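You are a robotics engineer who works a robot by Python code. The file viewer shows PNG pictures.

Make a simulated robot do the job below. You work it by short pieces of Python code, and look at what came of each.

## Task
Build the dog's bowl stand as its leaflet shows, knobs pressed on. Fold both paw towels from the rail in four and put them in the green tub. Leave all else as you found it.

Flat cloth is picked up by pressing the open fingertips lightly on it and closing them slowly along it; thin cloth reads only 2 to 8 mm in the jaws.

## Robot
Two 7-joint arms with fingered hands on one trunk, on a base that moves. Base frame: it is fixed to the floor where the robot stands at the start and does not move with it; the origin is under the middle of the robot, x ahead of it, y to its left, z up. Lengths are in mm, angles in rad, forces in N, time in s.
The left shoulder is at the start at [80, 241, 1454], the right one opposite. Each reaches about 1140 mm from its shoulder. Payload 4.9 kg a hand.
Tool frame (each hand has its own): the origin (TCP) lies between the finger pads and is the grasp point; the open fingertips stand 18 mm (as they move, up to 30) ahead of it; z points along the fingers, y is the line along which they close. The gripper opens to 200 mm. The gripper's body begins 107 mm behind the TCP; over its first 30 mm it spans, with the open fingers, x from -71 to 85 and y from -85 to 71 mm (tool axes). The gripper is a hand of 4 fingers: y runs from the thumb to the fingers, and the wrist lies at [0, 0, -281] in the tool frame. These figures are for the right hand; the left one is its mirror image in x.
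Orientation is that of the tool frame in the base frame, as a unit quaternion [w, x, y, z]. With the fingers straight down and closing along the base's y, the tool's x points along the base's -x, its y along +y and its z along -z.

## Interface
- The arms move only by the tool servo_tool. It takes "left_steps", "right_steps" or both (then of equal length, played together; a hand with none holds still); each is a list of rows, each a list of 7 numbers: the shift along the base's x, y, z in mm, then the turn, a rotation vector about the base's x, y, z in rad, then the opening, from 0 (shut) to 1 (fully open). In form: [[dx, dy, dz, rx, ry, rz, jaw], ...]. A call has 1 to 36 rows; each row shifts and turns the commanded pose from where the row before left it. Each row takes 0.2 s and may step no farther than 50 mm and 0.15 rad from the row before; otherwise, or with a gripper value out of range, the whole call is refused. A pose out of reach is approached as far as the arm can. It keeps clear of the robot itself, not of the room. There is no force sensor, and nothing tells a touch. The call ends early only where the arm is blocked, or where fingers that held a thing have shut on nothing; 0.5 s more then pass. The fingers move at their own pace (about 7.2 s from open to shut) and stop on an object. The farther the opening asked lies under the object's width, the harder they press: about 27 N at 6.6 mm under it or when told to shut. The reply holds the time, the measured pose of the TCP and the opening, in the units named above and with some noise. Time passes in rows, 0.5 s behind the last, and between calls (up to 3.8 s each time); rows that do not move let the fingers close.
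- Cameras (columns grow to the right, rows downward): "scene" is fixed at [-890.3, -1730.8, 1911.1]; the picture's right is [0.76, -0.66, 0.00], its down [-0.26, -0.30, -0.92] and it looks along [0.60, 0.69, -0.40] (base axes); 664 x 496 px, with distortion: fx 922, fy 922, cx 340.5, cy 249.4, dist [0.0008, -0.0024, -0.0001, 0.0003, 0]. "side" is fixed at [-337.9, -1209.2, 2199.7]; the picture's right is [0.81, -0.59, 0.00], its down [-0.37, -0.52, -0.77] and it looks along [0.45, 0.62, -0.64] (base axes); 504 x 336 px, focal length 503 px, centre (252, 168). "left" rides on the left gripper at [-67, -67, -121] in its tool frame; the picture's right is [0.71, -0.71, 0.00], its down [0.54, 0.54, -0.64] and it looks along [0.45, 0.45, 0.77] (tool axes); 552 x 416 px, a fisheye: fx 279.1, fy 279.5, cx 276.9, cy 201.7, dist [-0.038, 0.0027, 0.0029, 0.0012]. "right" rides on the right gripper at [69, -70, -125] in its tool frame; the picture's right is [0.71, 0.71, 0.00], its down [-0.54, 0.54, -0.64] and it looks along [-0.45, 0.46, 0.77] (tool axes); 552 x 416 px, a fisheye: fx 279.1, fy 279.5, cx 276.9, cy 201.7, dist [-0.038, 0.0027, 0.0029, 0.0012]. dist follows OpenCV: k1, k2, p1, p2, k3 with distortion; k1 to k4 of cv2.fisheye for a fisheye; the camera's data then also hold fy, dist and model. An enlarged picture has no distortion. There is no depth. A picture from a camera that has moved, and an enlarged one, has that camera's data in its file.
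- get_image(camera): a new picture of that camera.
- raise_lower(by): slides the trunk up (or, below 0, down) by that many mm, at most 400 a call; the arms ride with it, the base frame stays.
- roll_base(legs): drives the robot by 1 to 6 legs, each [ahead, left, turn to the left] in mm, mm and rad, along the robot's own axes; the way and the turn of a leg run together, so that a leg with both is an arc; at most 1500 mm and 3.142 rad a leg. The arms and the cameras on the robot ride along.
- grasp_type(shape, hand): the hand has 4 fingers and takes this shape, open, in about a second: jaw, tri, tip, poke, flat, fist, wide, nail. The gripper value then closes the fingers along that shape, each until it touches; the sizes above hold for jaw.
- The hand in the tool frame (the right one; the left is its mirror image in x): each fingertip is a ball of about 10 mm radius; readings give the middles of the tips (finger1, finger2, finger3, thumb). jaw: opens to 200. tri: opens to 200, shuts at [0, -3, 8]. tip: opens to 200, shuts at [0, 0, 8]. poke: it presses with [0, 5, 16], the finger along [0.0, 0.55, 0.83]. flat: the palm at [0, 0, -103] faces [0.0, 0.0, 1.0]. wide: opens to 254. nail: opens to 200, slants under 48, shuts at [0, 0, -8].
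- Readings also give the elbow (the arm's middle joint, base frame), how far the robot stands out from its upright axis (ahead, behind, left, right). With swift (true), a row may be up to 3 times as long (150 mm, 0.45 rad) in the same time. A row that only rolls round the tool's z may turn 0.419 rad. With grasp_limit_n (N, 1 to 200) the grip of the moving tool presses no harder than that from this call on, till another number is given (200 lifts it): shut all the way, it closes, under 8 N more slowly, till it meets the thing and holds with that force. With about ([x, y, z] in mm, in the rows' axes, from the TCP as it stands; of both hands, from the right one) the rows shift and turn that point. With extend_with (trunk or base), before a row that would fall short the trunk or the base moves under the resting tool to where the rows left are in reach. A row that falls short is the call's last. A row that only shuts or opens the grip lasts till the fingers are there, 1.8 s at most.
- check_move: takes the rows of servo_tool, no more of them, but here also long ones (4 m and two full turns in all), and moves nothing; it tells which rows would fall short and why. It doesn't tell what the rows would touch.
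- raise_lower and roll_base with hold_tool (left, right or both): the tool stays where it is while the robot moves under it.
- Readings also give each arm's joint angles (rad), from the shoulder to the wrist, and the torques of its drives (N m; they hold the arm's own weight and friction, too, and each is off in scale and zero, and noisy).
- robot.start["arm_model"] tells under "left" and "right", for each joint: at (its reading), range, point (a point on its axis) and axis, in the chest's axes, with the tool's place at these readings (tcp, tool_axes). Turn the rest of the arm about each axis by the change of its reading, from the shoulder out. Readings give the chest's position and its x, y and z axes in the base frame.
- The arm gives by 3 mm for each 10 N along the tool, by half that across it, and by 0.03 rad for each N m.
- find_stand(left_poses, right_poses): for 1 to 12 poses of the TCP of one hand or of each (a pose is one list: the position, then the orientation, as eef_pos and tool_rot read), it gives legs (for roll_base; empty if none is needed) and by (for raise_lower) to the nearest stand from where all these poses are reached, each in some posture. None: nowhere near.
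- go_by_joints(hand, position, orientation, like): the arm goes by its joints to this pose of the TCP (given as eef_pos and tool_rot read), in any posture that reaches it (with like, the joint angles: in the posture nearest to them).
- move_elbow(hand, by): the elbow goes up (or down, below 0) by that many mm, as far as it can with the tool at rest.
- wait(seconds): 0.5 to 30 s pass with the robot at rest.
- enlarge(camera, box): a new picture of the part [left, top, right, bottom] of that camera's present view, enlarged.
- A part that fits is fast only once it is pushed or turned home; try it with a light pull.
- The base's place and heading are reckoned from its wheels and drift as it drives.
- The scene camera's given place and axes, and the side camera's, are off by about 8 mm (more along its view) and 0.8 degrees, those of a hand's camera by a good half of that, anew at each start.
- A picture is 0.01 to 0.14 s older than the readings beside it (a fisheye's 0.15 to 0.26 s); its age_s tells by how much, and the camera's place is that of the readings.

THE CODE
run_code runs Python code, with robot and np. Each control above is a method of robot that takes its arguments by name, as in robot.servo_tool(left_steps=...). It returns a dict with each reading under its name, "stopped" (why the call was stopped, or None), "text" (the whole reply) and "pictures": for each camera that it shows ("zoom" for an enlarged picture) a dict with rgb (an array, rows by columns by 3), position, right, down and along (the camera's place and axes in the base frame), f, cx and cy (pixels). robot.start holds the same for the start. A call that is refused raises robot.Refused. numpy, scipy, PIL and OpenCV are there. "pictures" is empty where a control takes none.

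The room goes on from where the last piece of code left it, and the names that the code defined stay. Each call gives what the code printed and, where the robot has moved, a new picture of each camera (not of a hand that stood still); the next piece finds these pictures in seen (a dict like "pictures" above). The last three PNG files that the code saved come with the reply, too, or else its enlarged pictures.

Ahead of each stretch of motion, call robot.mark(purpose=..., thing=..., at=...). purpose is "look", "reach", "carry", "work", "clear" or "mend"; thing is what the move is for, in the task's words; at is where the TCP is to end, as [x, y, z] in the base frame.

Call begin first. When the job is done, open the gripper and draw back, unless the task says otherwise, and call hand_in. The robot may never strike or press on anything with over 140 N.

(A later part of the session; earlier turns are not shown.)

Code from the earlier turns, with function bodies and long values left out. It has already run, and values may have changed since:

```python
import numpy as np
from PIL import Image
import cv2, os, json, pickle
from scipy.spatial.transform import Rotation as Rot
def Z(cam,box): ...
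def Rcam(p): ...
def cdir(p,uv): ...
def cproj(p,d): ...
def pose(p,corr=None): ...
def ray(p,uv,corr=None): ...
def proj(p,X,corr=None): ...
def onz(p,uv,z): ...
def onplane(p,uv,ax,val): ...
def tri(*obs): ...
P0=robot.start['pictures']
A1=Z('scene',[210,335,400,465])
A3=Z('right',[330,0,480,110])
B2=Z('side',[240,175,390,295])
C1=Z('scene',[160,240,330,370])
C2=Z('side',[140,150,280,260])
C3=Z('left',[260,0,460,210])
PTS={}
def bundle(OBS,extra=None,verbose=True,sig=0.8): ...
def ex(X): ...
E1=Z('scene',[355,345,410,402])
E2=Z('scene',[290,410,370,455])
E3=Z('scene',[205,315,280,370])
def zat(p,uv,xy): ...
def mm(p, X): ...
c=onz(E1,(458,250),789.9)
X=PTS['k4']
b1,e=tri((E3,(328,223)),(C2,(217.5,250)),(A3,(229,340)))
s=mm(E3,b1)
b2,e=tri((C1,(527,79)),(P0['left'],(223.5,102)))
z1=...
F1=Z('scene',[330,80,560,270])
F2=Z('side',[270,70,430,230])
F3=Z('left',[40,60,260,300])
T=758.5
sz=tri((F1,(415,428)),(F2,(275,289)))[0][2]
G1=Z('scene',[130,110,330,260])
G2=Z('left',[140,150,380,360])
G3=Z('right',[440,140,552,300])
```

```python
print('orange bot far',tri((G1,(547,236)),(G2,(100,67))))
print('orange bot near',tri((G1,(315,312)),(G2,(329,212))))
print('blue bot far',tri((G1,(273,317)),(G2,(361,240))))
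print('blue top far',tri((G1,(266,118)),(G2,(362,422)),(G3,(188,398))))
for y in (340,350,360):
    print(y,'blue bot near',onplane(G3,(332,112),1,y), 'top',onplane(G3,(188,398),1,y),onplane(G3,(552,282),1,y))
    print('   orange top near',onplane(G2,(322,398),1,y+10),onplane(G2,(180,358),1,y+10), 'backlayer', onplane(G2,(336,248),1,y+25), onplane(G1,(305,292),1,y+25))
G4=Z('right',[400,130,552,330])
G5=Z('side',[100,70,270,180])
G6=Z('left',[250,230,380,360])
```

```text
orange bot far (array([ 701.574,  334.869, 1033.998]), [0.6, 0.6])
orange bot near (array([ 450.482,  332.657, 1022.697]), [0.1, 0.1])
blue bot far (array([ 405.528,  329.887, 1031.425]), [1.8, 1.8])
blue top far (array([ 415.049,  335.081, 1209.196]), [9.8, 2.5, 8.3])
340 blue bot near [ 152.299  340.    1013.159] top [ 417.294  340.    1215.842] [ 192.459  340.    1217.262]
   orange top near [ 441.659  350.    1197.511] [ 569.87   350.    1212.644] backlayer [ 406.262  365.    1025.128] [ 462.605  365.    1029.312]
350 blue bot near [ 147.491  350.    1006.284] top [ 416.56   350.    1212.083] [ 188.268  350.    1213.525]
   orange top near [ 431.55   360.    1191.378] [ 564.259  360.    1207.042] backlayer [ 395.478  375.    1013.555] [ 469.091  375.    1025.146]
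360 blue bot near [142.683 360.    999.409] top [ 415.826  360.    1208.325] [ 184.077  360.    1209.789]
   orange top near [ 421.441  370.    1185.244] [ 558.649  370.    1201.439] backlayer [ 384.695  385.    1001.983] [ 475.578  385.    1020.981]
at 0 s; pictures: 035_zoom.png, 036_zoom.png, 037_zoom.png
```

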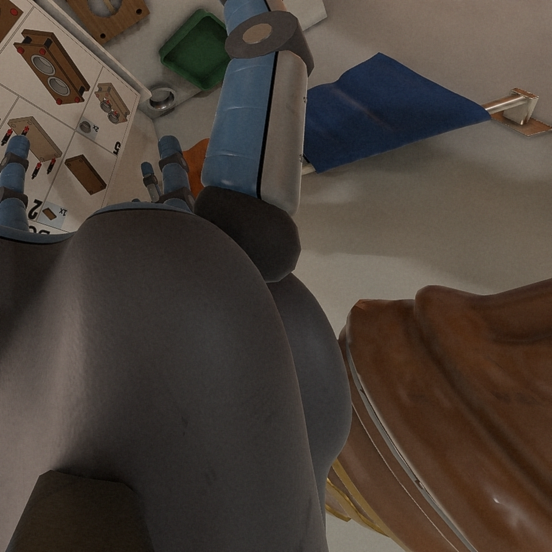

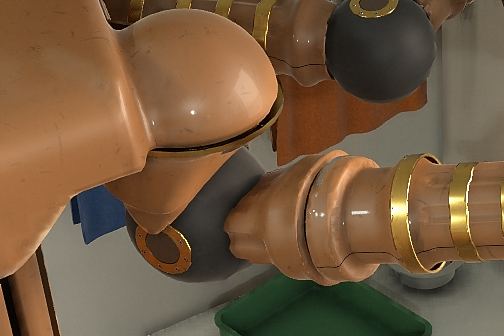

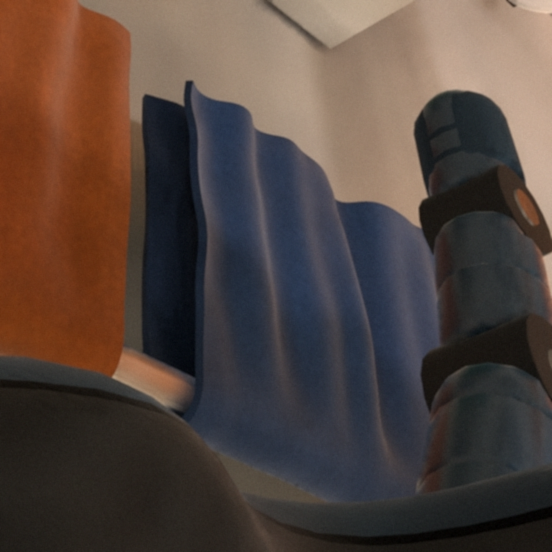

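```python
S=robot.start; AM=S['arm_model']
def qR(q): return Rot.from_quat([q[1],q[2],q[3],q[0]]).as_matrix()
def Rq(R):
    q=Rot.from_matrix(R).as_quat(); return [q[3],q[0],q[1],q[2]]
def fk(h,q,st=None,dz=0):
    st=st or ST; m=AM[h]; R=np.eye(3); t=np.zeros(3); pts=[]
    for i in range(7):
        p=np.array(m['point'][i]); a=np.array(m['axis'][i]); a=a/np.linalg.norm(a)
        pts.append(R@p+t)
        Ri=Rot.from_rotvec(a*(q[i]-m['at'][i])).as_matrix()
        t=t+R@(p-Ri@p); R=R@Ri
    C=np.array(st['chest axes']).T; c=np.array(st['chest position'])+[0,0,dz]
    tcp=C@(R@np.array(m['tcp'])+t)+c; Rt=C@R@np.array(m['tool_axes']).T
    return tcp,Rt,np.array(pts)@C.T+c
ST=S
for h in ('left','right'):
    p,R,pts=fk(h,S[h+'_joint angles']); print(p,S[h+'_eef_pos'],'\n',pts)
r=robot.check_move(right_steps=[[-150,-140,-100,0,0,0,0.5],[0,0,-400,0,0,0,0.5]])
print(r)
H1=Z('scene',[290,0,480,165])
H2=Z('side',[230,0,380,160])
```

```text
[ 651.973  138.505 1247.732] [657.5, 135.7, 1244.8] 
 [[  79.974  240.936 1564.072]
 [  80.     241.    1453.77 ]
 [ 146.639  124.549 1457.3  ]
 [ 337.533 -126.506 1471.513]
 [ 458.087  -61.405 1491.489]
 [ 651.462  138.687 1528.44 ]
 [ 651.615  138.641 1458.438]]
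[ 532.058 -236.404 1338.637] [537.5, -239.2, 1335.9] 
 [[  79.979 -240.967 1564.016]
 [  80.004 -240.902 1453.713]
 [ 145.765 -353.919 1483.954]
 [ 332.181 -595.342 1565.43 ]
 [ 419.965 -491.73  1592.127]
 [ 531.772 -235.653 1619.348]
 [ 531.869 -235.841 1549.345]]
{'stopped': None, 'text': 'every row is in reach\nright fingertips at the last pose, as now bent (base frame): [[277.0, -378.0, 829.0], [386.0, -269.0, 829.0], [495.0, -378.0, 829.0], [386.0, -488.0, 829.0]]', 'every row is in reach': '', 'right fingertips at the last pose, as now bent (base frame)': [[277.0, -378.0, 829.0], [386.0, -269.0, 829.0], [495.0, -378.0, 829.0], [386.0, -488.0, 829.0]], 'pictures': {}}
at 0 s; pictures: scene, side, 039_zoom.png, 040_zoom.png
```

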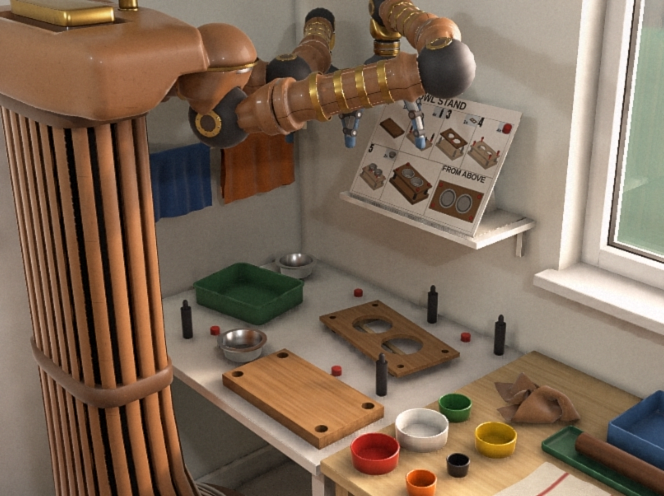

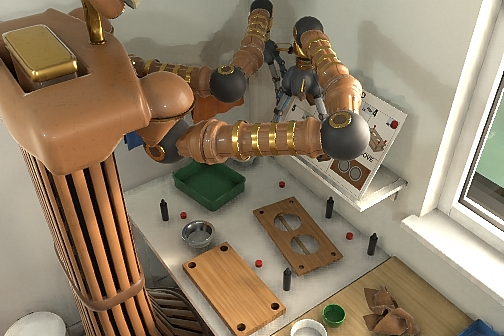

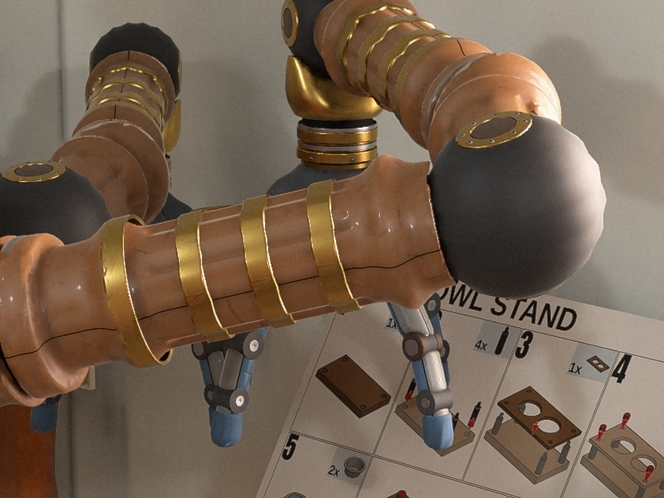

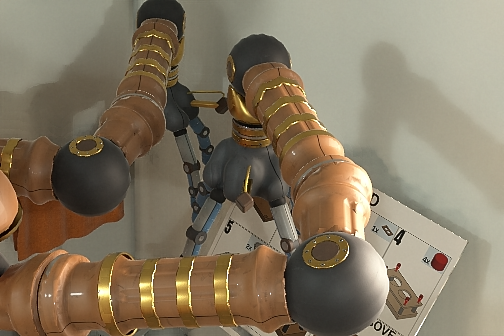

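```python
from scipy.spatial.transform import Slerp
from scipy.interpolate import PchipInterpolator
RD=np.array([[-1,0,0],[0,1,0],[0,0,-1.]])
def Rz(a): return Rot.from_rotvec([0,0,np.radians(a)]).as_matrix()
def ori(yaw=0,tilt=0,az=180):
    """fingers down, turned by yaw about the tool axis; wrist leaned by tilt toward azimuth az (deg)"""
    a=np.radians(az); ax=np.array([-np.sin(a),np.cos(a),0])
    return Rot.from_rotvec(ax*np.radians(tilt)).as_matrix()@Rz(yaw)@RD
CMD={h:[np.array(S[h+'_eef_pos']),qR(S[h+'_tool_rot']),1.0] for h in('left','right')}
def upd(r):
    global ST
    ST=r
    for k,p in r.get('pictures',{}).items():
        if k!='zoom': p['cam']=k
    return r
def sync(h=None):
    for k in ([h] if h else ('left','right')):
        CMD[k][0]=np.array(ST[k+'_eef_pos']); CMD[k][1]=qR(ST[k+'_tool_rot'])
def dense(h,wps,start=None):
    p0,R0,j0=start or CMD[h]
    P=[np.array(p0,float)];Rs=[R0];J=[j0]
    for w in wps:
        P.append(np.array(w[0],float) if w[0] is not None else P[-1]); Rs.append(w[1] if len(w)>1 and w[1] is not None else Rs[-1]); J.append(w[2] if len(w)>2 and w[2] is not None else J[-1])
    P=np.array(P); rr=Rot.from_matrix(np.array(Rs))
    seg=np.array([max(np.linalg.norm(P[i+1]-P[i]),(rr[i+1]*rr[i].inv()).magnitude()*333,1e-3) for i in range(len(P)-1)])
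    s=np.r_[0,np.cumsum(seg)]
    f=PchipInterpolator(s,P) if len(P)>2 else (lambda u: np.array([np.interp(u,s,P[:,k]) for k in range(3)]).T)
    sl=Slerp(s,rr); u=np.linspace(0,s[-1],600); u[-1]=s[-1]
    Pd=f(u); Rd=sl(u)
    c=np.r_[0,np.cumsum(np.maximum(np.linalg.norm(np.diff(Pd,axis=0),axis=1),(Rd[1:]*Rd[:-1].inv()).magnitude()*333))]+np.arange(600)*1e-9
    return f,sl,s,J,u,c
def nrows(h,wps,step=45,start=None,ease=True):
    c=dense(h,wps,start)[5][-1]
    n=max(1,int(np.ceil(c/step)))
    while ease and c*prof(n).max()>step: n+=1
    return n
def prof(n,ease=True):
    w=np.ones(n)
    if ease and n>=4: w[0]=.5;w[-1]=.35;w[-2]=.75
    return w/w.sum()
def rows(h,wps,n=None,step=45,start=None,ease=True):
    f,sl,s,J,u,c=dense(h,wps,start)
    n=n or nrows(h,wps,step,start,ease)
    cc=np.r_[0,np.cumsum(prof(n,ease))]*c[-1]; uu=np.clip(np.interp(cc,c,u),0,s[-1])
    P=f(uu);R=sl(uu); out=[];poses=[]
    for i in range(n):
        k=min(np.searchsorted(s,uu[i+1]-1e-6),len(J)-1)
        out.append([*map(float,P[i+1]-P[i]),*map(float,(R[i+1]*R[i].inv()).as_rotvec()),float(J[max(k,1)])]); poses.append((P[i+1],R[i+1].as_matrix(),J[max(k,1)]))
    return out,poses
def ik(h,q,p,R,dz=0,it=30,elbow=None):
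    q=np.array(q,float); lo,hi=np.array(AM[h]['range']).T
    off=np.array(ST[h+'_eef_pos'])-fk(h,ST[h+'_joint angles'])[0]
    def err(q):
        t,Rt,pts=fk(h,q,dz=dz); e=np.r_[(p-t-off)/300,Rot.from_matrix(R@Rt.T).as_rotvec()]
        return e
    for _ in range(it):
        e=err(q)
        if np.abs(e).max()<3e-4: break
        Jm=np.array([(e-err(q+1e-4*np.eye(7)[i]))/1e-4 for i in range(7)]).T
        mid=(lo+hi)/2; w=1/(1+ (np.abs(q-mid)/((hi-lo)/2))**12*20)
        dq=w*(Jm.T@np.linalg.solve((Jm*w)@Jm.T+1e-4*np.eye(6),e))
        q=np.clip(q+dq*min(1,0.3/np.abs(dq).max()),lo,hi)
    return q,np.abs(err(q)).max()
WALLX=788.;WALLY=412.
BOX={'shelf':([578,-479,1099],[800,-8,1116]),'wallx':([WALLX,-2000,0],[900,2000,3000]),'wally':([-2000,WALLY,0],[900,600,3000]),
 'table':([88,-1200,700],[800,420,T]),'rail':([110,322,1015],[745,370,1218]),'sill':([700,-1500,960],[800,-560,1020]),'tub':([325,85,T],[566,362,816])}
def boxd(P,b):
    lo,hi=np.array(b[0]),np.array(b[1]); d=np.maximum(lo-P,P-hi); return np.linalg.norm(np.maximum(d,0),axis=1)+np.minimum(d.max(1),0)
def leafd(P):
    a=np.array([599,1116.]);b=np.array([748,1381.]);u=(b-a)/np.linalg.norm(b-a)
    q=P[:,[0,2]]-a; t=np.clip(q@u,0,np.linalg.norm(b-a)); d=np.linalg.norm(q-t[:,None]*u,axis=1)
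    return np.hypot(d,np.maximum(0,np.maximum(-455-P[:,1],P[:,1]+22)))
def tipz(r): return 20-(r-60)**2/208.
def handsph(h,p,R,j,shape='jaw'):
    r=10+100*j; L=[]
    for k,(cx,cy) in enumerate([(1,0),(0,1),(-1,0),(0,-1)]):
        rr,zz=(146,-15) if (shape in('tip','nail') and cy==0) else (r,tipz(r))
        for t in np.linspace(0,1,6):
            q=rr+(53-rr)*t; L.append([cx*q,cy*q,zz+(-107-zz)*t,10+7*t])
    L+=[[0,0,-140,58],[0,0,-190,36],[0,0,-235,36]]
    sx=1 if h=='right' else -1
    L+=[[sx*69,-70,-125,20],[sx*55,-55,-160,14]]
    L=np.array(L); return L[:,:3]@R.T+p,L[:,3]
def armsph(h,q,dz=0):
    pts=fk(h,q,dz=dz)[2]; sh,el,wr=pts[1],pts[3],pts[5]
    P=[sh+(el-sh)*t for t in np.linspace(.2,1,8)]+[el+(wr-el)*t for t in np.linspace(.1,1,10)]
    return np.array(P),np.array([50]*8+[45]*4+[38]*6)
def clear(P,rad):
    o={n:(boxd(P,b)-rad).min() for n,b in BOX.items()}; o['leaflet']=(leafd(P)-rad).min(); return o
def sim(h,poses,q=None,shape='jaw',dz=0,j0=None,show=True,thr=60):
    q=np.array(ST[h+'_joint angles']) if q is None else q; mh={};ma={};worst=0
    j=ST[h+'_width']/200 if j0 is None else j0
    for i,(p,R,jt) in enumerate(poses):
        j+=np.clip(jt-j,-.028,.028)
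        q,e=ik(h,q,p,R,dz); worst=max(worst,e)
        for m,c in((mh,clear(*handsph(h,p,R,j,shape))),(ma,clear(*armsph(h,q,dz)))):
            for n,v in c.items():
                if n not in m or v<m[n][0]: m[n]=(round(float(v)),i)
    if show: print(h,len(poses),'rows; ikerr',round(worst,4),'q',q.round(2),'elbow',fk(h,q,dz=dz)[2][3].round(),'\n  hand',{n:v for n,v in mh.items() if v[0]<thr},'arm',{n:v for n,v in ma.items() if v[0]<thr+40})
    return q
def status(r=None):
    r=r or ST
    print('t',r['t'],'stopped:',r['stopped'])
    for h in('left','right'):
        e=np.array(r[h+'_eef_pos'])-CMD[h][0]; er=Rot.from_matrix(qR(r[h+'_tool_rot'])@CMD[h][1].T).as_rotvec()
        print(h,r[h+'_eef_pos'],'err',e.round(1),er.round(3),'w',r[h+'_width'],'elbow',r[h+'_elbow'],'q',np.round(r[h+'_joint angles'],2))
    print('chest',r['chest position'],'base',r['robot x, y, heading'])
def plan(left=None,right=None,step=45,n=None,ease=True):
    W={'left':left,'right':right}; W={h:w for h,w in W.items() if w}
    n=n or max(nrows(h,w,step,ease=ease) for h,w in W.items())
    return {h:rows(h,w,n,ease=ease) for h,w in W.items()}
def check(pl,shape='jaw',**k):
    for h,(rw,ps) in pl.items(): sim(h,ps,shape=shape,**k)
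    try: print(robot.check_move(**{h+'_steps':v[0] for h,v in pl.items()})['text'])
    except robot.Refused as e: print('refused',e)
def run(pl,hold=0,quiet=False,**kw):
    a={h+'_steps':v[0]+[[0,0,0,0,0,0,v[0][-1][6]]]*hold for h,v in pl.items()}
    r=upd(robot.servo_tool(**a,**kw))
    for h,v in pl.items(): CMD[h]=[np.array(v[1][-1][0]),v[1][-1][1],v[1][-1][2]]
    if not quiet or r['stopped']: status()
    if r['stopped']: print(r['text'])
    return r
def go(left=None,right=None,step=45,n=None,hold=0,ease=True,quiet=False,**kw): return run(plan(left,right,step,n,ease),hold,quiet,**kw)
pl=plan(left=[((400,150,1130),ori(0),.3),((200,161,960),ori(0),.3)],right=[((420,-290,1200),ori(0),.3),((386,-380,960),ori(0),.3)])
check(pl)
```

```text
left 14 rows; ikerr 0.3308 q [-1.87  1.41  2.56  2.57 -0.58 -1.41  0.5 ] elbow [ -25. -183. 1349.] 
  hand {'wallx': (34, 0), 'leaflet': (47, 0)} arm {}
right 14 rows; ikerr 0.0 q [ 1.6   1.34 -2.09  2.4   1.02 -1.41 -0.67] elbow [ 103. -673. 1332.] 
  hand {} arm {}
left hand would fall short: row 8, 9, 10, 11, 12, 13, 14 (row 8: joint 4 at its end (1 is at the shoulder); short by 33.0 mm and 0.0 rad; the last pose is in reach with the trunk moved by 100.0 mm; with extend_with the robot looks for a place from which the rows are in reach)
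left fingertips at the last pose, as now bent (base frame): [[308.0, 162.0, 953.0], [198.0, 272.0, 952.0], [88.0, 162.0, 952.0], [199.0, 52.0, 953.0]]
right fingertips at the last pose, as now bent (base frame): [[276.0, -379.0, 953.0], [384.0, -270.0, 953.0], [494.0, -379.0, 953.0], [385.0, -489.0, 953.0]]
at 0 s; pictures: scene, side
```

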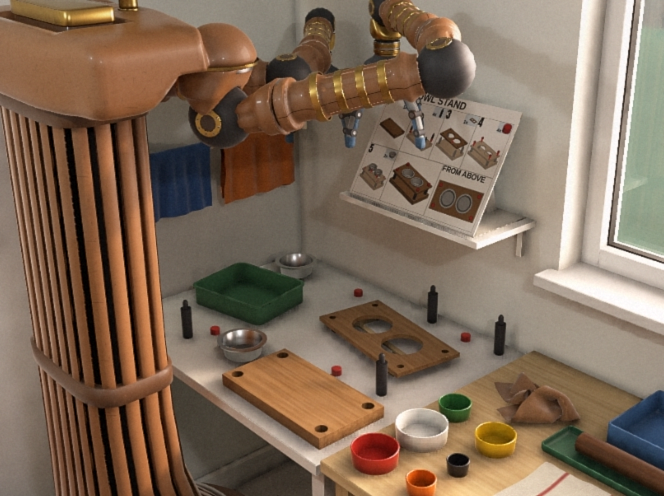

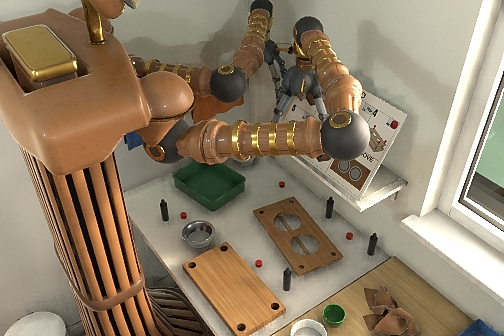

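```python
print(onz(P0['side'],(30,325),0),onz(P0['side'],(30,325),300),onz(P0['side'],(30,325),100))
I1=Z('side',[0,220,220,336])
I2=Z('right',[300,0,552,130])
I3=Z('left',[380,100,552,330])
```

```text
[-415.411  614.234    0.   ] [-404.043  366.811  300.   ] [-411.622  531.76   100.   ]
at 0 s; pictures: 044_zoom.png, 045_zoom.png, 046_zoom.png
```

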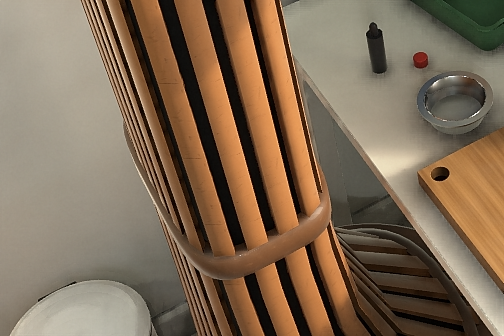

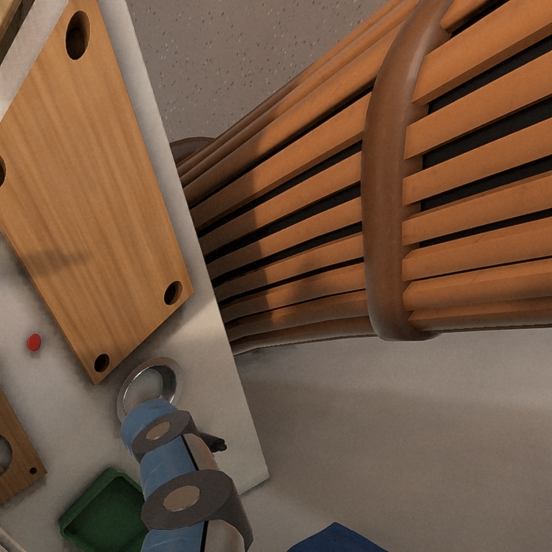

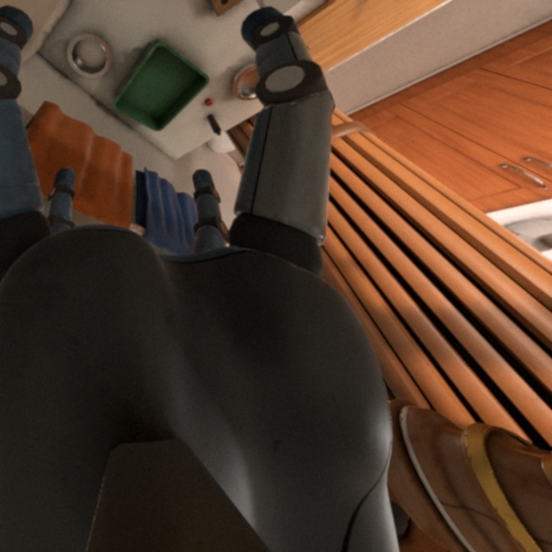

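```python
print(onz(I3,(340,113),0),onz(I3,(552,20),0),onz(I3,(490,215),900))
print('bin',tri((P0['left'],(398,217)),(P0['side'],(35,325))))
for z in (350,400,450): print(onz(I1,(10,330),z),onz(I1,(150,312),z),onz(I1,(90,281),z))
print('base edge',onz(I2,(200,139),100),onz(I1,(470,310),100),onz(I1,(400,232),100))
def fake(dx,dy,dz=0,th=0):
    s=dict(ST); R=Rz(th); b=np.array([*ST['robot x, y, heading'][:2],0])
    f=lambda p: (R@(np.array(p)-b)+b+[dx,dy,dz]).tolist()
    s['chest position']=f(ST['chest position']); s['chest axes']=(np.array(ST['chest axes'])@R.T).tolist()
    for h in('left','right'):
        s[h+'_eef_pos']=f(ST[h+'_eef_pos']); s[h+'_tool_rot']=Rq(R@qR(ST[h+'_tool_rot']))
    return s
def allik(h,p,R,n=40,seed=0):
    rng=np.random.default_rng(seed); lo,hi=np.array(AM[h]['range']).T; out=[]
    for i in range(n):
        q,e=ik(h,lo+(hi-lo)*rng.random(7),np.array(p,float),R,it=60)
        if e<1e-3: out.append(q)
    return out
real=ST; ST=fake(-200,-200,0)
for h,p,R in [('left',(200,161,900),ori(0)),('left',(159,-124,860),ori(0)),('right',(161,-432,860),ori(0))]:
    print(h,p)
    for q in sorted(allik(h,p,R,24),key=lambda q:q[2]):
        lo,hi=np.array(AM[h]['range']).T
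        print('  ',q.round(2),fk(h,q)[2][3].round(),'margin',np.minimum(q-lo,hi-q).min().round(2))
ST=real
```

```text
[-1203.117  -518.987     0.   ] [-1276.02  -1592.213     0.   ] [-1164.383  -525.687   900.   ]
bin (array([-382.003,  277.662,  386.765]), [4.8, 4.8])
[-500.495  346.705  350.   ] [-281.549  237.152  350.   ] [-350.716  366.91   350.   ]
[-495.94   304.896  400.   ] [-282.916  198.307  400.   ] [-350.213  324.555  400.   ]
[-491.385  263.088  450.   ] [-284.284  159.462  450.   ] [-349.709  282.199  450.   ]
base edge [-321.888 -193.287  100.   ] [269.731  52.269 100.   ] [245.067 310.014 100.   ]
left (200, 161, 900)
   [ 1.87  0.8  -2.05  2.29 -2.44  1.78 -1.05] [-175.  345. 1127.] margin 0.0
   [ 1.87  0.8  -2.05  2.29 -2.44  1.78 -1.05] [-175.  345. 1127.] margin 0.0
   [ 1.83 -0.57 -1.08  2.29 -0.54 -1.94  0.54] [ -27. -167. 1066.] margin 0.04
   [ 1.7  -0.46 -1.04  2.29 -0.43 -2.01  0.67] [ -61. -131. 1043.] margin 0.0
   [ 1.7  -0.46 -1.04  2.29  2.71  2.01 -2.47] [ -61. -131. 1043.] margin 0.0
   [ 1.7  -0.46 -1.04  2.29  2.71  2.01 -2.47] [ -61. -131. 1043.] margin 0.0
   [-0.96 -0.46  1.04  2.29  0.43 -2.01  1.73] [-193.  208. 1043.] margin 0.0
   [-0.96 -0.46  1.04  2.29 -2.71  2.01 -1.41] [-193.  207. 1043.] margin 0.0
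   [-1.27  0.61  2.05  2.29  2.57  1.92 -2.65] [ -14. -178. 1076.] margin 0.09
   [-0.99  0.98  2.08  2.29  2.33  1.63 -3.  ] [ 107. -242. 1189.] margin 0.0
   [-0.99  0.99  2.09  2.29 -0.82 -1.62  0.13] [ 110. -242. 1192.] margin 0.28
   [-1.44  0.46  2.1   2.29 -0.43 -2.01  0.67] [ -61. -131. 1043.] margin 0.0
   [-0.75  1.33  2.21  2.29  2.2   1.29  3.  ] [ 215. -227. 1322.] margin 0.0
   [-0.29  1.77  2.57  2.29 -0.94 -0.72 -0.61] [ 313.  -63. 1510.] margin 0.0
left (159, -124, 860)
   [ 0.99  0.84 -2.18  2.26 -2.48  1.66 -0.11] [  84.  288. 1139.] margin 0.31
   [ 1.02  0.81 -2.18  2.26 -2.5   1.69 -0.14] [  69.  285. 1127.] margin 0.31
   [ 1.04 -0.79 -0.96  2.26  2.51  1.7  -1.91] [-245. -236. 1123.] margin 0.3
   [ 1.08 -0.84 -0.96  2.26 -0.66 -1.67  1.19] [-240. -253. 1136.] margin 0.31
   [ 1.36 -1.15 -0.89  2.26 -0.81 -1.39  0.88] [-174. -354. 1247.] margin 0.0
   [ 1.36 -1.15 -0.89  2.26 -0.81 -1.38  0.87] [-173. -355. 1248.] margin 0.0
   [ 0.59 -0.46 -0.84  2.26  2.79  1.92 -1.51] [-246.  -81. 1040.] margin 0.08
   [-1.5  -0.39  0.74  2.26 -2.86  1.95 -0.67] [-103.  184. 1028.] margin 0.0
   [-1.87  1.06  2.22  2.26  2.37  1.48 -2.18] [-199. -329. 1212.] margin 0.0
   [-1.55  1.4   2.37  2.26 -0.87 -1.12  0.62] [ -82. -394. 1349.] margin 0.2
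   [-1.41  1.53  2.46  2.26  2.27  0.96 -2.67] [ -22. -394. 1402.] margin 0.11
   [-1.38  1.55  2.48  2.26 -0.87 -0.93  0.44] [ -11. -393. 1411.] margin 0.09
   [-1.26  1.63  2.57  2.26  2.3   0.81 -2.83] [  39. -379. 1448.] margin 0.0
right (161, -432, 860)
   [ 0.77  1.56 -2.57  2.33 -2.39  0.93 -2.86] [ 216. -736. 1416.] margin 0.0
   [ 0.9   1.47 -2.49  2.33 -2.37  1.04 -3.  ] [ 174. -771. 1377.] margin 0.0
   [ 1.86  0.65 -2.35  2.33 -2.68  1.81  2.3 ] [-163. -688. 1081.] margin 0.01
   [ 1.84  0.66 -2.35  2.33 -2.67  1.81  2.31] [-160. -692. 1084.] margin 0.02
   [ 1.83  0.67 -2.35  2.33 -2.67  1.8   2.32] [-158. -694. 1085.] margin 0.03
   [ 1.79 -1.15 -0.81  2.33 -0.74 -1.4  -2.8 ] [  -4.  -60. 1246.] margin 0.0
   [-0.89 -0.48  0.6   2.33 -2.86  1.92  2.02] [-212. -592. 1041.] margin 0.0
   [-1.65 -0.94  0.85  2.33  0.65 -1.59 -0.49] [ -62. -781. 1167.] margin 0.22
   [-1.8   0.75  2.31  2.33  2.6   1.74  0.8 ] [-154. -155. 1109.] margin 0.07
   [-1.87  0.7   2.33  2.33  2.64  1.78  0.86] [-170. -176. 1094.] margin 0.0
   [-1.27  1.23  2.36  2.33 -0.76 -1.31 -2.89] [  31.  -57. 1277.] margin 0.11
   [-0.91  1.53  2.53  2.33 -0.76 -0.97  3.  ] [ 172. -104. 1401.] margin 0.0
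   [-0.86  1.56  2.57  2.33  2.39  0.93 -0.2 ] [ 190. -118. 1416.] margin 0.0
   [-0.86  1.56  2.57  2.33 -0.75 -0.93  2.94] [ 190. -118. 1416.] margin 0.0
at 0 s; pictures: none, as the robot has not moved
```

```python
for z in (0,100,200,250,300,350):
    pts=[onz(I1,uv,z) for uv in [(345,225),(400,229),(440,258),(465,295),(484,334)]]+[onz(I2,uv,z) for uv in [(172,143),(195,138),(215,139)]]
    print(z,[p[:2].round().tolist() for p in pts],[round(np.hypot(*p[:2])) for p in pts])
J1=Z('scene',[150,380,400,496])
J2=Z('side',[100,250,250,336])
```

```text
0 [[178.0, 473.0], [277.0, 389.0], [312.0, 266.0], [309.0, 151.0], [293.0, 44.0], [-316.0, -237.0], [-369.0, -197.0], [-412.0, -153.0]] [506, 478, 411, 344, 296, 395, 419, 440]
100 [[154.0, 397.0], [249.0, 317.0], [283.0, 200.0], [280.0, 89.0], [264.0, -12.0], [-263.0, -242.0], [-312.0, -205.0], [-352.0, -164.0]] [426, 403, 346, 294, 264, 358, 373, 388]
200 [[131.0, 321.0], [221.0, 245.0], [254.0, 133.0], [251.0, 28.0], [236.0, -69.0], [-209.0, -247.0], [-255.0, -213.0], [-292.0, -174.0]] [347, 330, 287, 252, 246, 324, 332, 340]
250 [[120.0, 283.0], [207.0, 209.0], [239.0, 100.0], [236.0, -3.0], [222.0, -97.0], [-183.0, -250.0], [-227.0, -217.0], [-262.0, -180.0]] [307, 294, 259, 236, 242, 309, 313, 318]
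300 [[108.0, 245.0], [194.0, 173.0], [224.0, 66.0], [221.0, -34.0], [207.0, -125.0], [-156.0, -252.0], [-198.0, -220.0], [-232.0, -185.0]] [268, 259, 234, 224, 242, 297, 296, 297]
350 [[96.0, 207.0], [180.0, 137.0], [210.0, 33.0], [207.0, -64.0], [193.0, -153.0], [-129.0, -255.0], [-169.0, -224.0], [-202.0, -190.0]] [228, 226, 212, 217, 247, 286, 281, 278]
at 0 s; pictures: 047_zoom.png, 048_zoom.png
```

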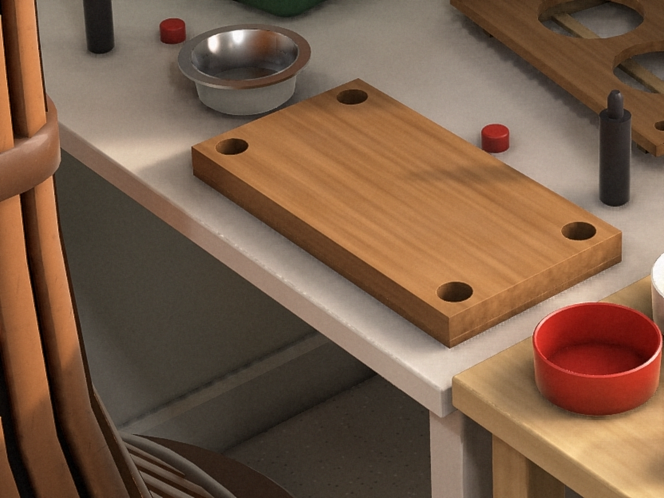

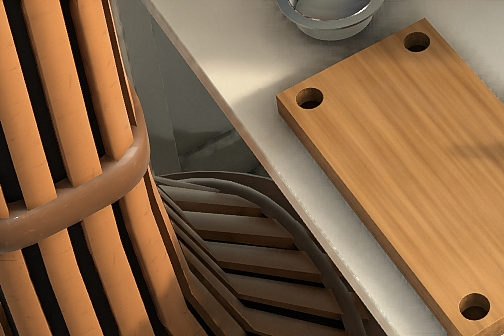

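```python
robot.mark(purpose='reach',thing='posts of the bowl stand',at=[337,-439,1336])
r=upd(robot.roll_base(legs=[[-190,-210,0]]))
sync(); status(); print(r['text'])
```

```text
t 2.6 stopped: None
left [471.8, -76.6, 1245.6] err [0. 0. 0.] [0. 0. 0.] w 199.9 elbow [153.0, -337.0, 1471.0] q [-1.05  1.6   1.43  1.84 -1.64 -1.7   0.77]
right [351.4, -451.5, 1336.0] err [0. 0. 0.] [0. 0. 0.] w 199.9 elbow [147.0, -806.0, 1565.0] q [ 1.04  1.8  -1.3   2.15  1.91 -1.67 -0.41]
chest [-179.9, -215.2, 1453.6] base [-187.6, -207.0, 0.003]
t: 2.6
left_eef_pos: [471.8, -76.6, 1245.6]
left_tool_rot: [-0.002, 0.002, 1.0, 0.002]
left_width: 199.9
left_shape: jaw
left_fingertips: [[-109.4, 0.3, 7.5], [0.2, 110.0, 8.0], [110.3, 0.1, 8.2], [0.3, -109.5, 7.9]]
left_joint angles: [-1.049, 1.595, 1.426, 1.845, -1.635, -1.703, 0.768]
left_joint torques: [-0.03, 36.36, -12.52, -0.1, -0.04, -0.07, -0.19]
left_elbow: [153.0, -337.0, 1471.0]
right_eef_pos: [351.4, -451.5, 1336.0]
right_tool_rot: [-0.002, 0.001, 1.0, 0.001]
right_width: 199.9
right_shape: jaw
right_fingertips: [[108.4, 0.1, 7.9], [-0.1, 109.3, 7.9], [-109.2, 0.4, 8.2], [-0.1, -110.6, 8.4]]
right_joint angles: [1.044, 1.798, -1.295, 2.154, 1.911, -1.67, -0.41]
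right_joint torques: [-1.13, 25.08, 13.89, -4.85, -0.12, -0.35, 0.06]
right_elbow: [147.0, -806.0, 1565.0]
trunk travel left (down, up): [-472.0, 368.0]
robot x, y, heading: [-187.6, -207.0, 0.003]
stands out: [780.0, 300.0, 340.0, 680.0]
chest position: [-179.9, -215.2, 1453.6]
chest axes: [[1.0, -0.0011, -0.0036], [0.0011, 1.0, 0.0033], [0.0036, -0.0033, 1.0]]
at 3 s; pictures: scene, right, left, side
```

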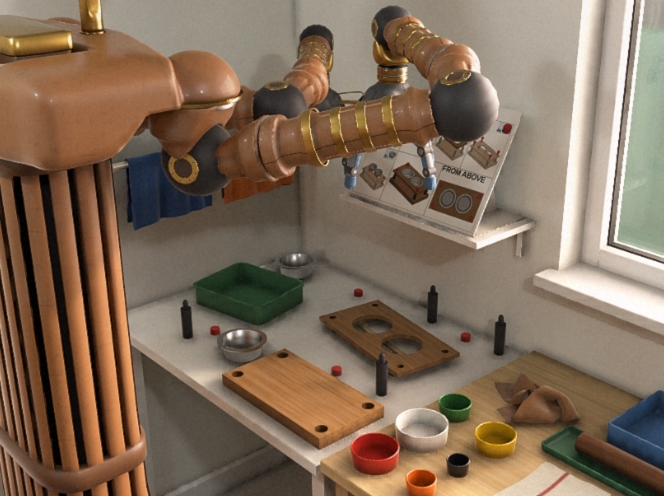

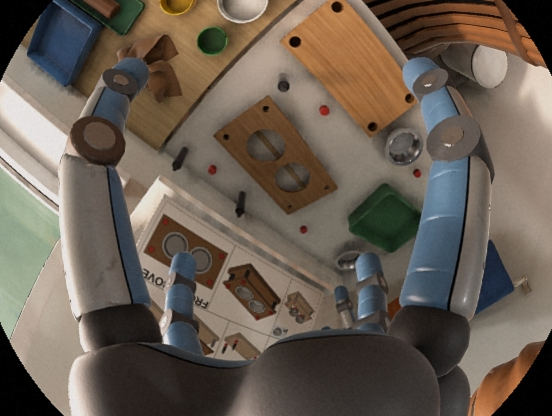

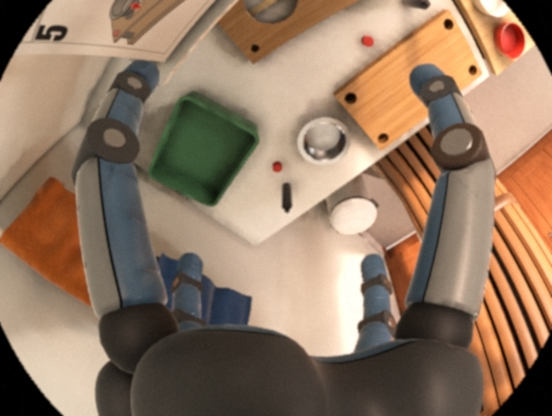

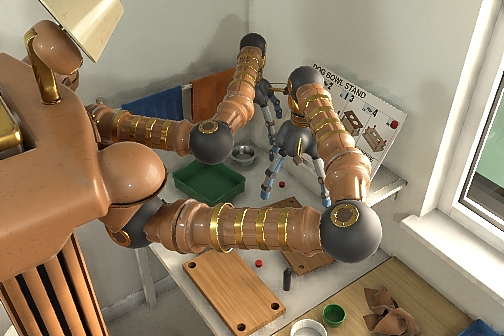

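```python
from scipy.ndimage import gaussian_filter, map_coordinates
from scipy.spatial import ConvexHull
from scipy.optimize import minimize
ANG=np.linspace(0,2*np.pi,72,endpoint=False)
def circ(c,r,ax=(0,0,1)):
    ax=np.array(ax,float);ax/=np.linalg.norm(ax); u=np.cross(ax,[0,1,0.01]);u/=np.linalg.norm(u);v=np.cross(ax,u)
    return np.array(c)+r*(np.cos(ANG)[:,None]*u+np.sin(ANG)[:,None]*v)
def resamp(P,n=120):
    P=np.vstack([P,P[:1]]); s=np.r_[0,np.cumsum(np.linalg.norm(np.diff(P,axis=0),axis=1))]; u=np.linspace(0,s[-1],n,endpoint=False)
    Q=np.c_[np.interp(u,s,P[:,0]),np.interp(u,s,P[:,1])]; t=np.roll(Q,-1,0)-np.roll(Q,1,0); N=np.c_[t[:,1],-t[:,0]]; N/=np.linalg.norm(N,axis=1)[:,None]+1e-9
    if ((Q-Q.mean(0))*N).sum()<0: N=-N
    return Q,N
def hull(p,secs,X,ax):
    ax=np.array(ax,float)
    uv=proj(p,np.vstack([circ(X+ax*z,r,ax) for z,r in secs])); return uv[ConvexHull(uv).vertices]
MODEL={'b':[[(0,15.0)]],'t':[[(0,9.2)]],'k':[[(0,11.8),(-1.2,13),(-15,13)]],'p':[[(-23.6,13.8),(-107.6,13.8)],[(0,3.9),(-5.7,6.8),(-23.6,6.8)]],'H':[[(0,52.4)]],'w':[[(0,62.6),(-3,62.6)]]}
def contour(p,kind,X,ax=(0,0,1),model=None):
    Hs=[hull(p,s,np.array(X,float),ax) for s in (model or MODEL[kind])]; Qs=[];Ns=[]
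    for i,H in enumerate(Hs):
        Q,N=resamp(H,140 if i==0 else 60); keep=np.ones(len(Q),bool)
        for j,G in enumerate(Hs):
            if j!=i: keep&=np.array([cv2.pointPolygonTest(G.astype(np.float32),(float(a),float(b)),False)<0 for a,b in Q])
        Qs.append(Q[keep]);Ns.append(N[keep])
    return np.vstack(Qs),np.vstack(Ns)
def now(cam):
    p=robot.get_image(camera=cam)['pictures'][cam]; p['cam']=cam; return p
def zoomat(full,X,rad):
    X=np.array(X,float); uv=proj(full,X+rad*np.array([[1,0,0],[-1,0,0],[0,1,0],[0,-1,0],[0,0,1],[0,0,-1],[0,0,0]]))
    c=uv[-1]; h=np.abs(uv-c).max(); H,W=full['rgb'].shape[:2]; h=max(h,W/14)
    if not(0<c[0]<W and 0<c[1]<H): return None
    b=[max(0,c[0]-h),max(0,c[1]-h),min(W,c[0]+h),min(H,c[1]+h)]
    return Z(full['cam'],[int(round(x)) for x in b])
def chan(p,kind):
    a=p['rgb'].astype(float)+4
    if kind=='k': return -np.log(a[...,0]/(0.5*(a[...,1]+a[...,2])))
    return np.log(a.mean(2))
def fitshift(p,kind,X,ax=(0,0,1),search=12,model=None,absval=None):
    Q,N=contour(p,kind,X,ax,model); k=1/mm(p,np.array(X)); I=chan(p,kind)
    absval=(kind in 'tHw') if absval is None else absval
    def mk(s):
        gx=gaussian_filter(I,s,order=(0,1))*s; gy=gaussian_filter(I,s,order=(1,0))*s
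        def sc(D):
            D=np.atleast_2d(D); P=Q[None]+D[:,None]; co=[P[...,1].ravel(),P[...,0].ravel()]
            g=map_coordinates(gx,co,order=1).reshape(P.shape[:2])*N[:,0]+map_coordinates(gy,co,order=1).reshape(P.shape[:2])*N[:,1]
            if absval: g=np.abs(g)
            return (np.sign(g)*np.sqrt(np.abs(g)+.002)).mean(1)
        return sc
    s1=max(2,0.9*k); sc=mk(s1); g=np.arange(-search*k,search*k+.1,s1*.8); D=np.array([(a,b) for a in g for b in g]); d=D[np.argmax(sc(D))]
    sc=mk(max(1.5,0.45*k)); r=minimize(lambda x:-sc(x)[0],d,method='Nelder-Mead',options=dict(xatol=.02,fatol=1e-6,initial_simplex=[d,d+[1,0],d+[0,1]]))
    return proj(p,X)[0]+r.x,-r.fun,Q+r.x,r.x/k
def tile(p,Q,label,size=166,Q2=None):
    c=(Q.min(0)+Q.max(0))/2; h=(Q.max(0)-Q.min(0)).max()*.7+6; s=size/(2*h)
    M=np.array([[s,0,size/2-s*c[0]],[0,s,size/2-s*c[1]]]); im=cv2.warpAffine(np.ascontiguousarray(p['rgb']),M,(size,size),flags=cv2.INTER_AREA)
    im=(255*(im/255.)**.7).astype(np.uint8)
    for QQ,col in((Q[::3],(0,255,0)),(Q2,(0,160,255))):
        if QQ is None: continue
        for q in QQ@M[:,:2].T+M[:,2]:
            if 0<=q[0]<size-1 and 0<=q[1]<size-1: im[int(round(q[1])),int(round(q[0]))]=col
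    cv2.putText(im,label,(2,12),0,.42,(255,255,0),1); return im
def sheet(tiles,name='sheet.png',cols=6):
    if not tiles: return
    cols=min(cols,len(tiles)); t=tiles+[np.zeros_like(tiles[0])]*(-len(tiles)%cols)
    Image.fromarray(np.vstack([np.hstack(t[i:i+cols]) for i in range(0,len(t),cols)])).save(name)
STAND=1; PEND=[]
KIND={}
def measure(cam,names,search=12,out=None):
    full=now(cam); tl=[]
    for n in names:
        kind=KIND.get(n,n[0]); X=PTS[n]; c=X-[0,0,50] if kind=='p' else X
        z=zoomat(full,c,{'p':75,'H':75,'w':85}.get(kind,35))
        if z is None: continue
        uv,s,Q,d=fitshift(z,kind,X,search=search); i=len(PEND)
        PEND.append(dict(cam=cam,name=n,p={k:v for k,v in z.items() if k!='rgb'},uv=uv,stand=STAND,t=ST['t'],ok=True))
        tl.append(tile(z,Q,f'{i} {cam[:2]} {n} {s:.2f}')); print(i,cam,n,d.round(1),round(s,2),end=' | ')
    print(); return tl
ALL=['bNL','bFL','bNR','bFR','tNL','tFL','tNR','tFR','k1','k2','k3','k4','p1','p2','p3','p4']
tl=measure('scene',ALL)+measure('side',ALL); sheet(tl,'s1.png',8)
tl=measure('right',ALL)+measure('left',ALL); sheet(tl,'s2.png',8)
```

```text
0 scene bNL [-0.1 -0.2] 0.55 | 1 scene bFL [-0.2 -0.2] 0.53 | 2 scene bNR [-0.1 -0. ] 0.57 | 3 scene bFR [ 0.  -0.3] 0.57 | 4 scene tNL [ 0.1 -0.2] 0.57 | 5 scene tFL [ 0.4 -0.3] 0.59 | 6 scene tNR [-0.4 -0.4] 0.56 | 7 scene tFR [-0.1 -0.3] 0.52 | 8 scene k1 [ 0.  -0.7] 0.53 | 9 scene k2 [-0.2 -1. ] 0.51 | 10 scene k3 [-0. -1.] 0.52 | 11 scene k4 [-0.6 -0.5] 0.55 | 12 scene p1 [-1.2 -0.8] 0.59 | 13 scene p2 [-0.1 -0.9] 0.28 | 14 scene p3 [ 0.1 -1. ] 0.51 | 15 scene p4 [ 0.5 -1.3] 0.52 | 
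16 side bNL [-0.2 -0.8] 0.67 | 17 side bFL [ 9.  -1.1] 0.33 | 18 side bNR [-0.1  0.2] 0.63 | 19 side bFR [ 0.  -0.1] 0.7 | 20 side tNL [12.1 -8.5] 0.24 | 21 side tFL [ 0.1 -0.1] 0.58 | 22 side tNR [-0.5 -0. ] 0.63 | 23 side tFR [19.4 15.9] 0.18 | 24 side k1 [-0.3 -0.6] 0.59 | 25 side k2 [-0.4 -0.8] 0.57 | 26 side k3 [-8.9  3. ] 0.02 | 27 side k4 [ 12.8 -10.3] 0.15 | 28 side p1 [-1.2 -1.8] 0.18 | 29 side p2 [ 0.2 -0.8] 0.42 | 30 side p3 [ 0.7 -0.2] 0.05 | 31 side p4 [-10.8   1. ] 0.05 | 
32 right bNL [ 0.1 -1.5] 0.61 | 33 right bFL [-0.5 -1.9] 0.58 | 34 right bNR [-0.6 -4.1] 0.56 | 35 right bFR [-1.2 -2.9] 0.62 | 36 right tNL [-1.  -3.1] 0.49 | 37 right tFL [-1.3 -4.2] 0.48 | 38 right tNR [-0.6 -3.9] 0.46 | 39 right tFR [-0.4 -5. ] 0.41 | 40 right k1 [-0.7 -4. ] 0.52 | 41 right k2 [-0.3 -2.5] 0.51 | 42 right k3 [ 0.4 -5.1] 0.5 | 43 right k4 [ 1.2 -0.9] 0.58 | 44 right p1 [-11.9   3.3] 0.02 | 45 right p2 [-2.3 -2.7] 0.3 | 46 right p3 [-1.5 -4.5] 0.33 | 47 right p4 [-0.8 -5. ] 0.31 | 
48 left bNL [2.6 0.9] 0.52 | 49 left bFL [2.4 0.4] 0.53 | 50 left bNR [ 5.  -0.3] 0.57 | 51 left bFR [ 3.4 -0.8] 0.57 | 52 left tNL [1.9 0.1] 0.43 | 53 left tFL [-7.5  7.9] 0.16 | 54 left k1 [11.2 -8.9] 0.04 | 55 left k2 [2.3 0.4] 0.46 | 56 left k4 [1.9 1.7] 0.48 | 57 left p1 [0.7 2.1] 0.45 | 58 left p2 [ 2.1 -1.7] 0.31 |
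at 3 s; pictures: s1.png, s2.png
```

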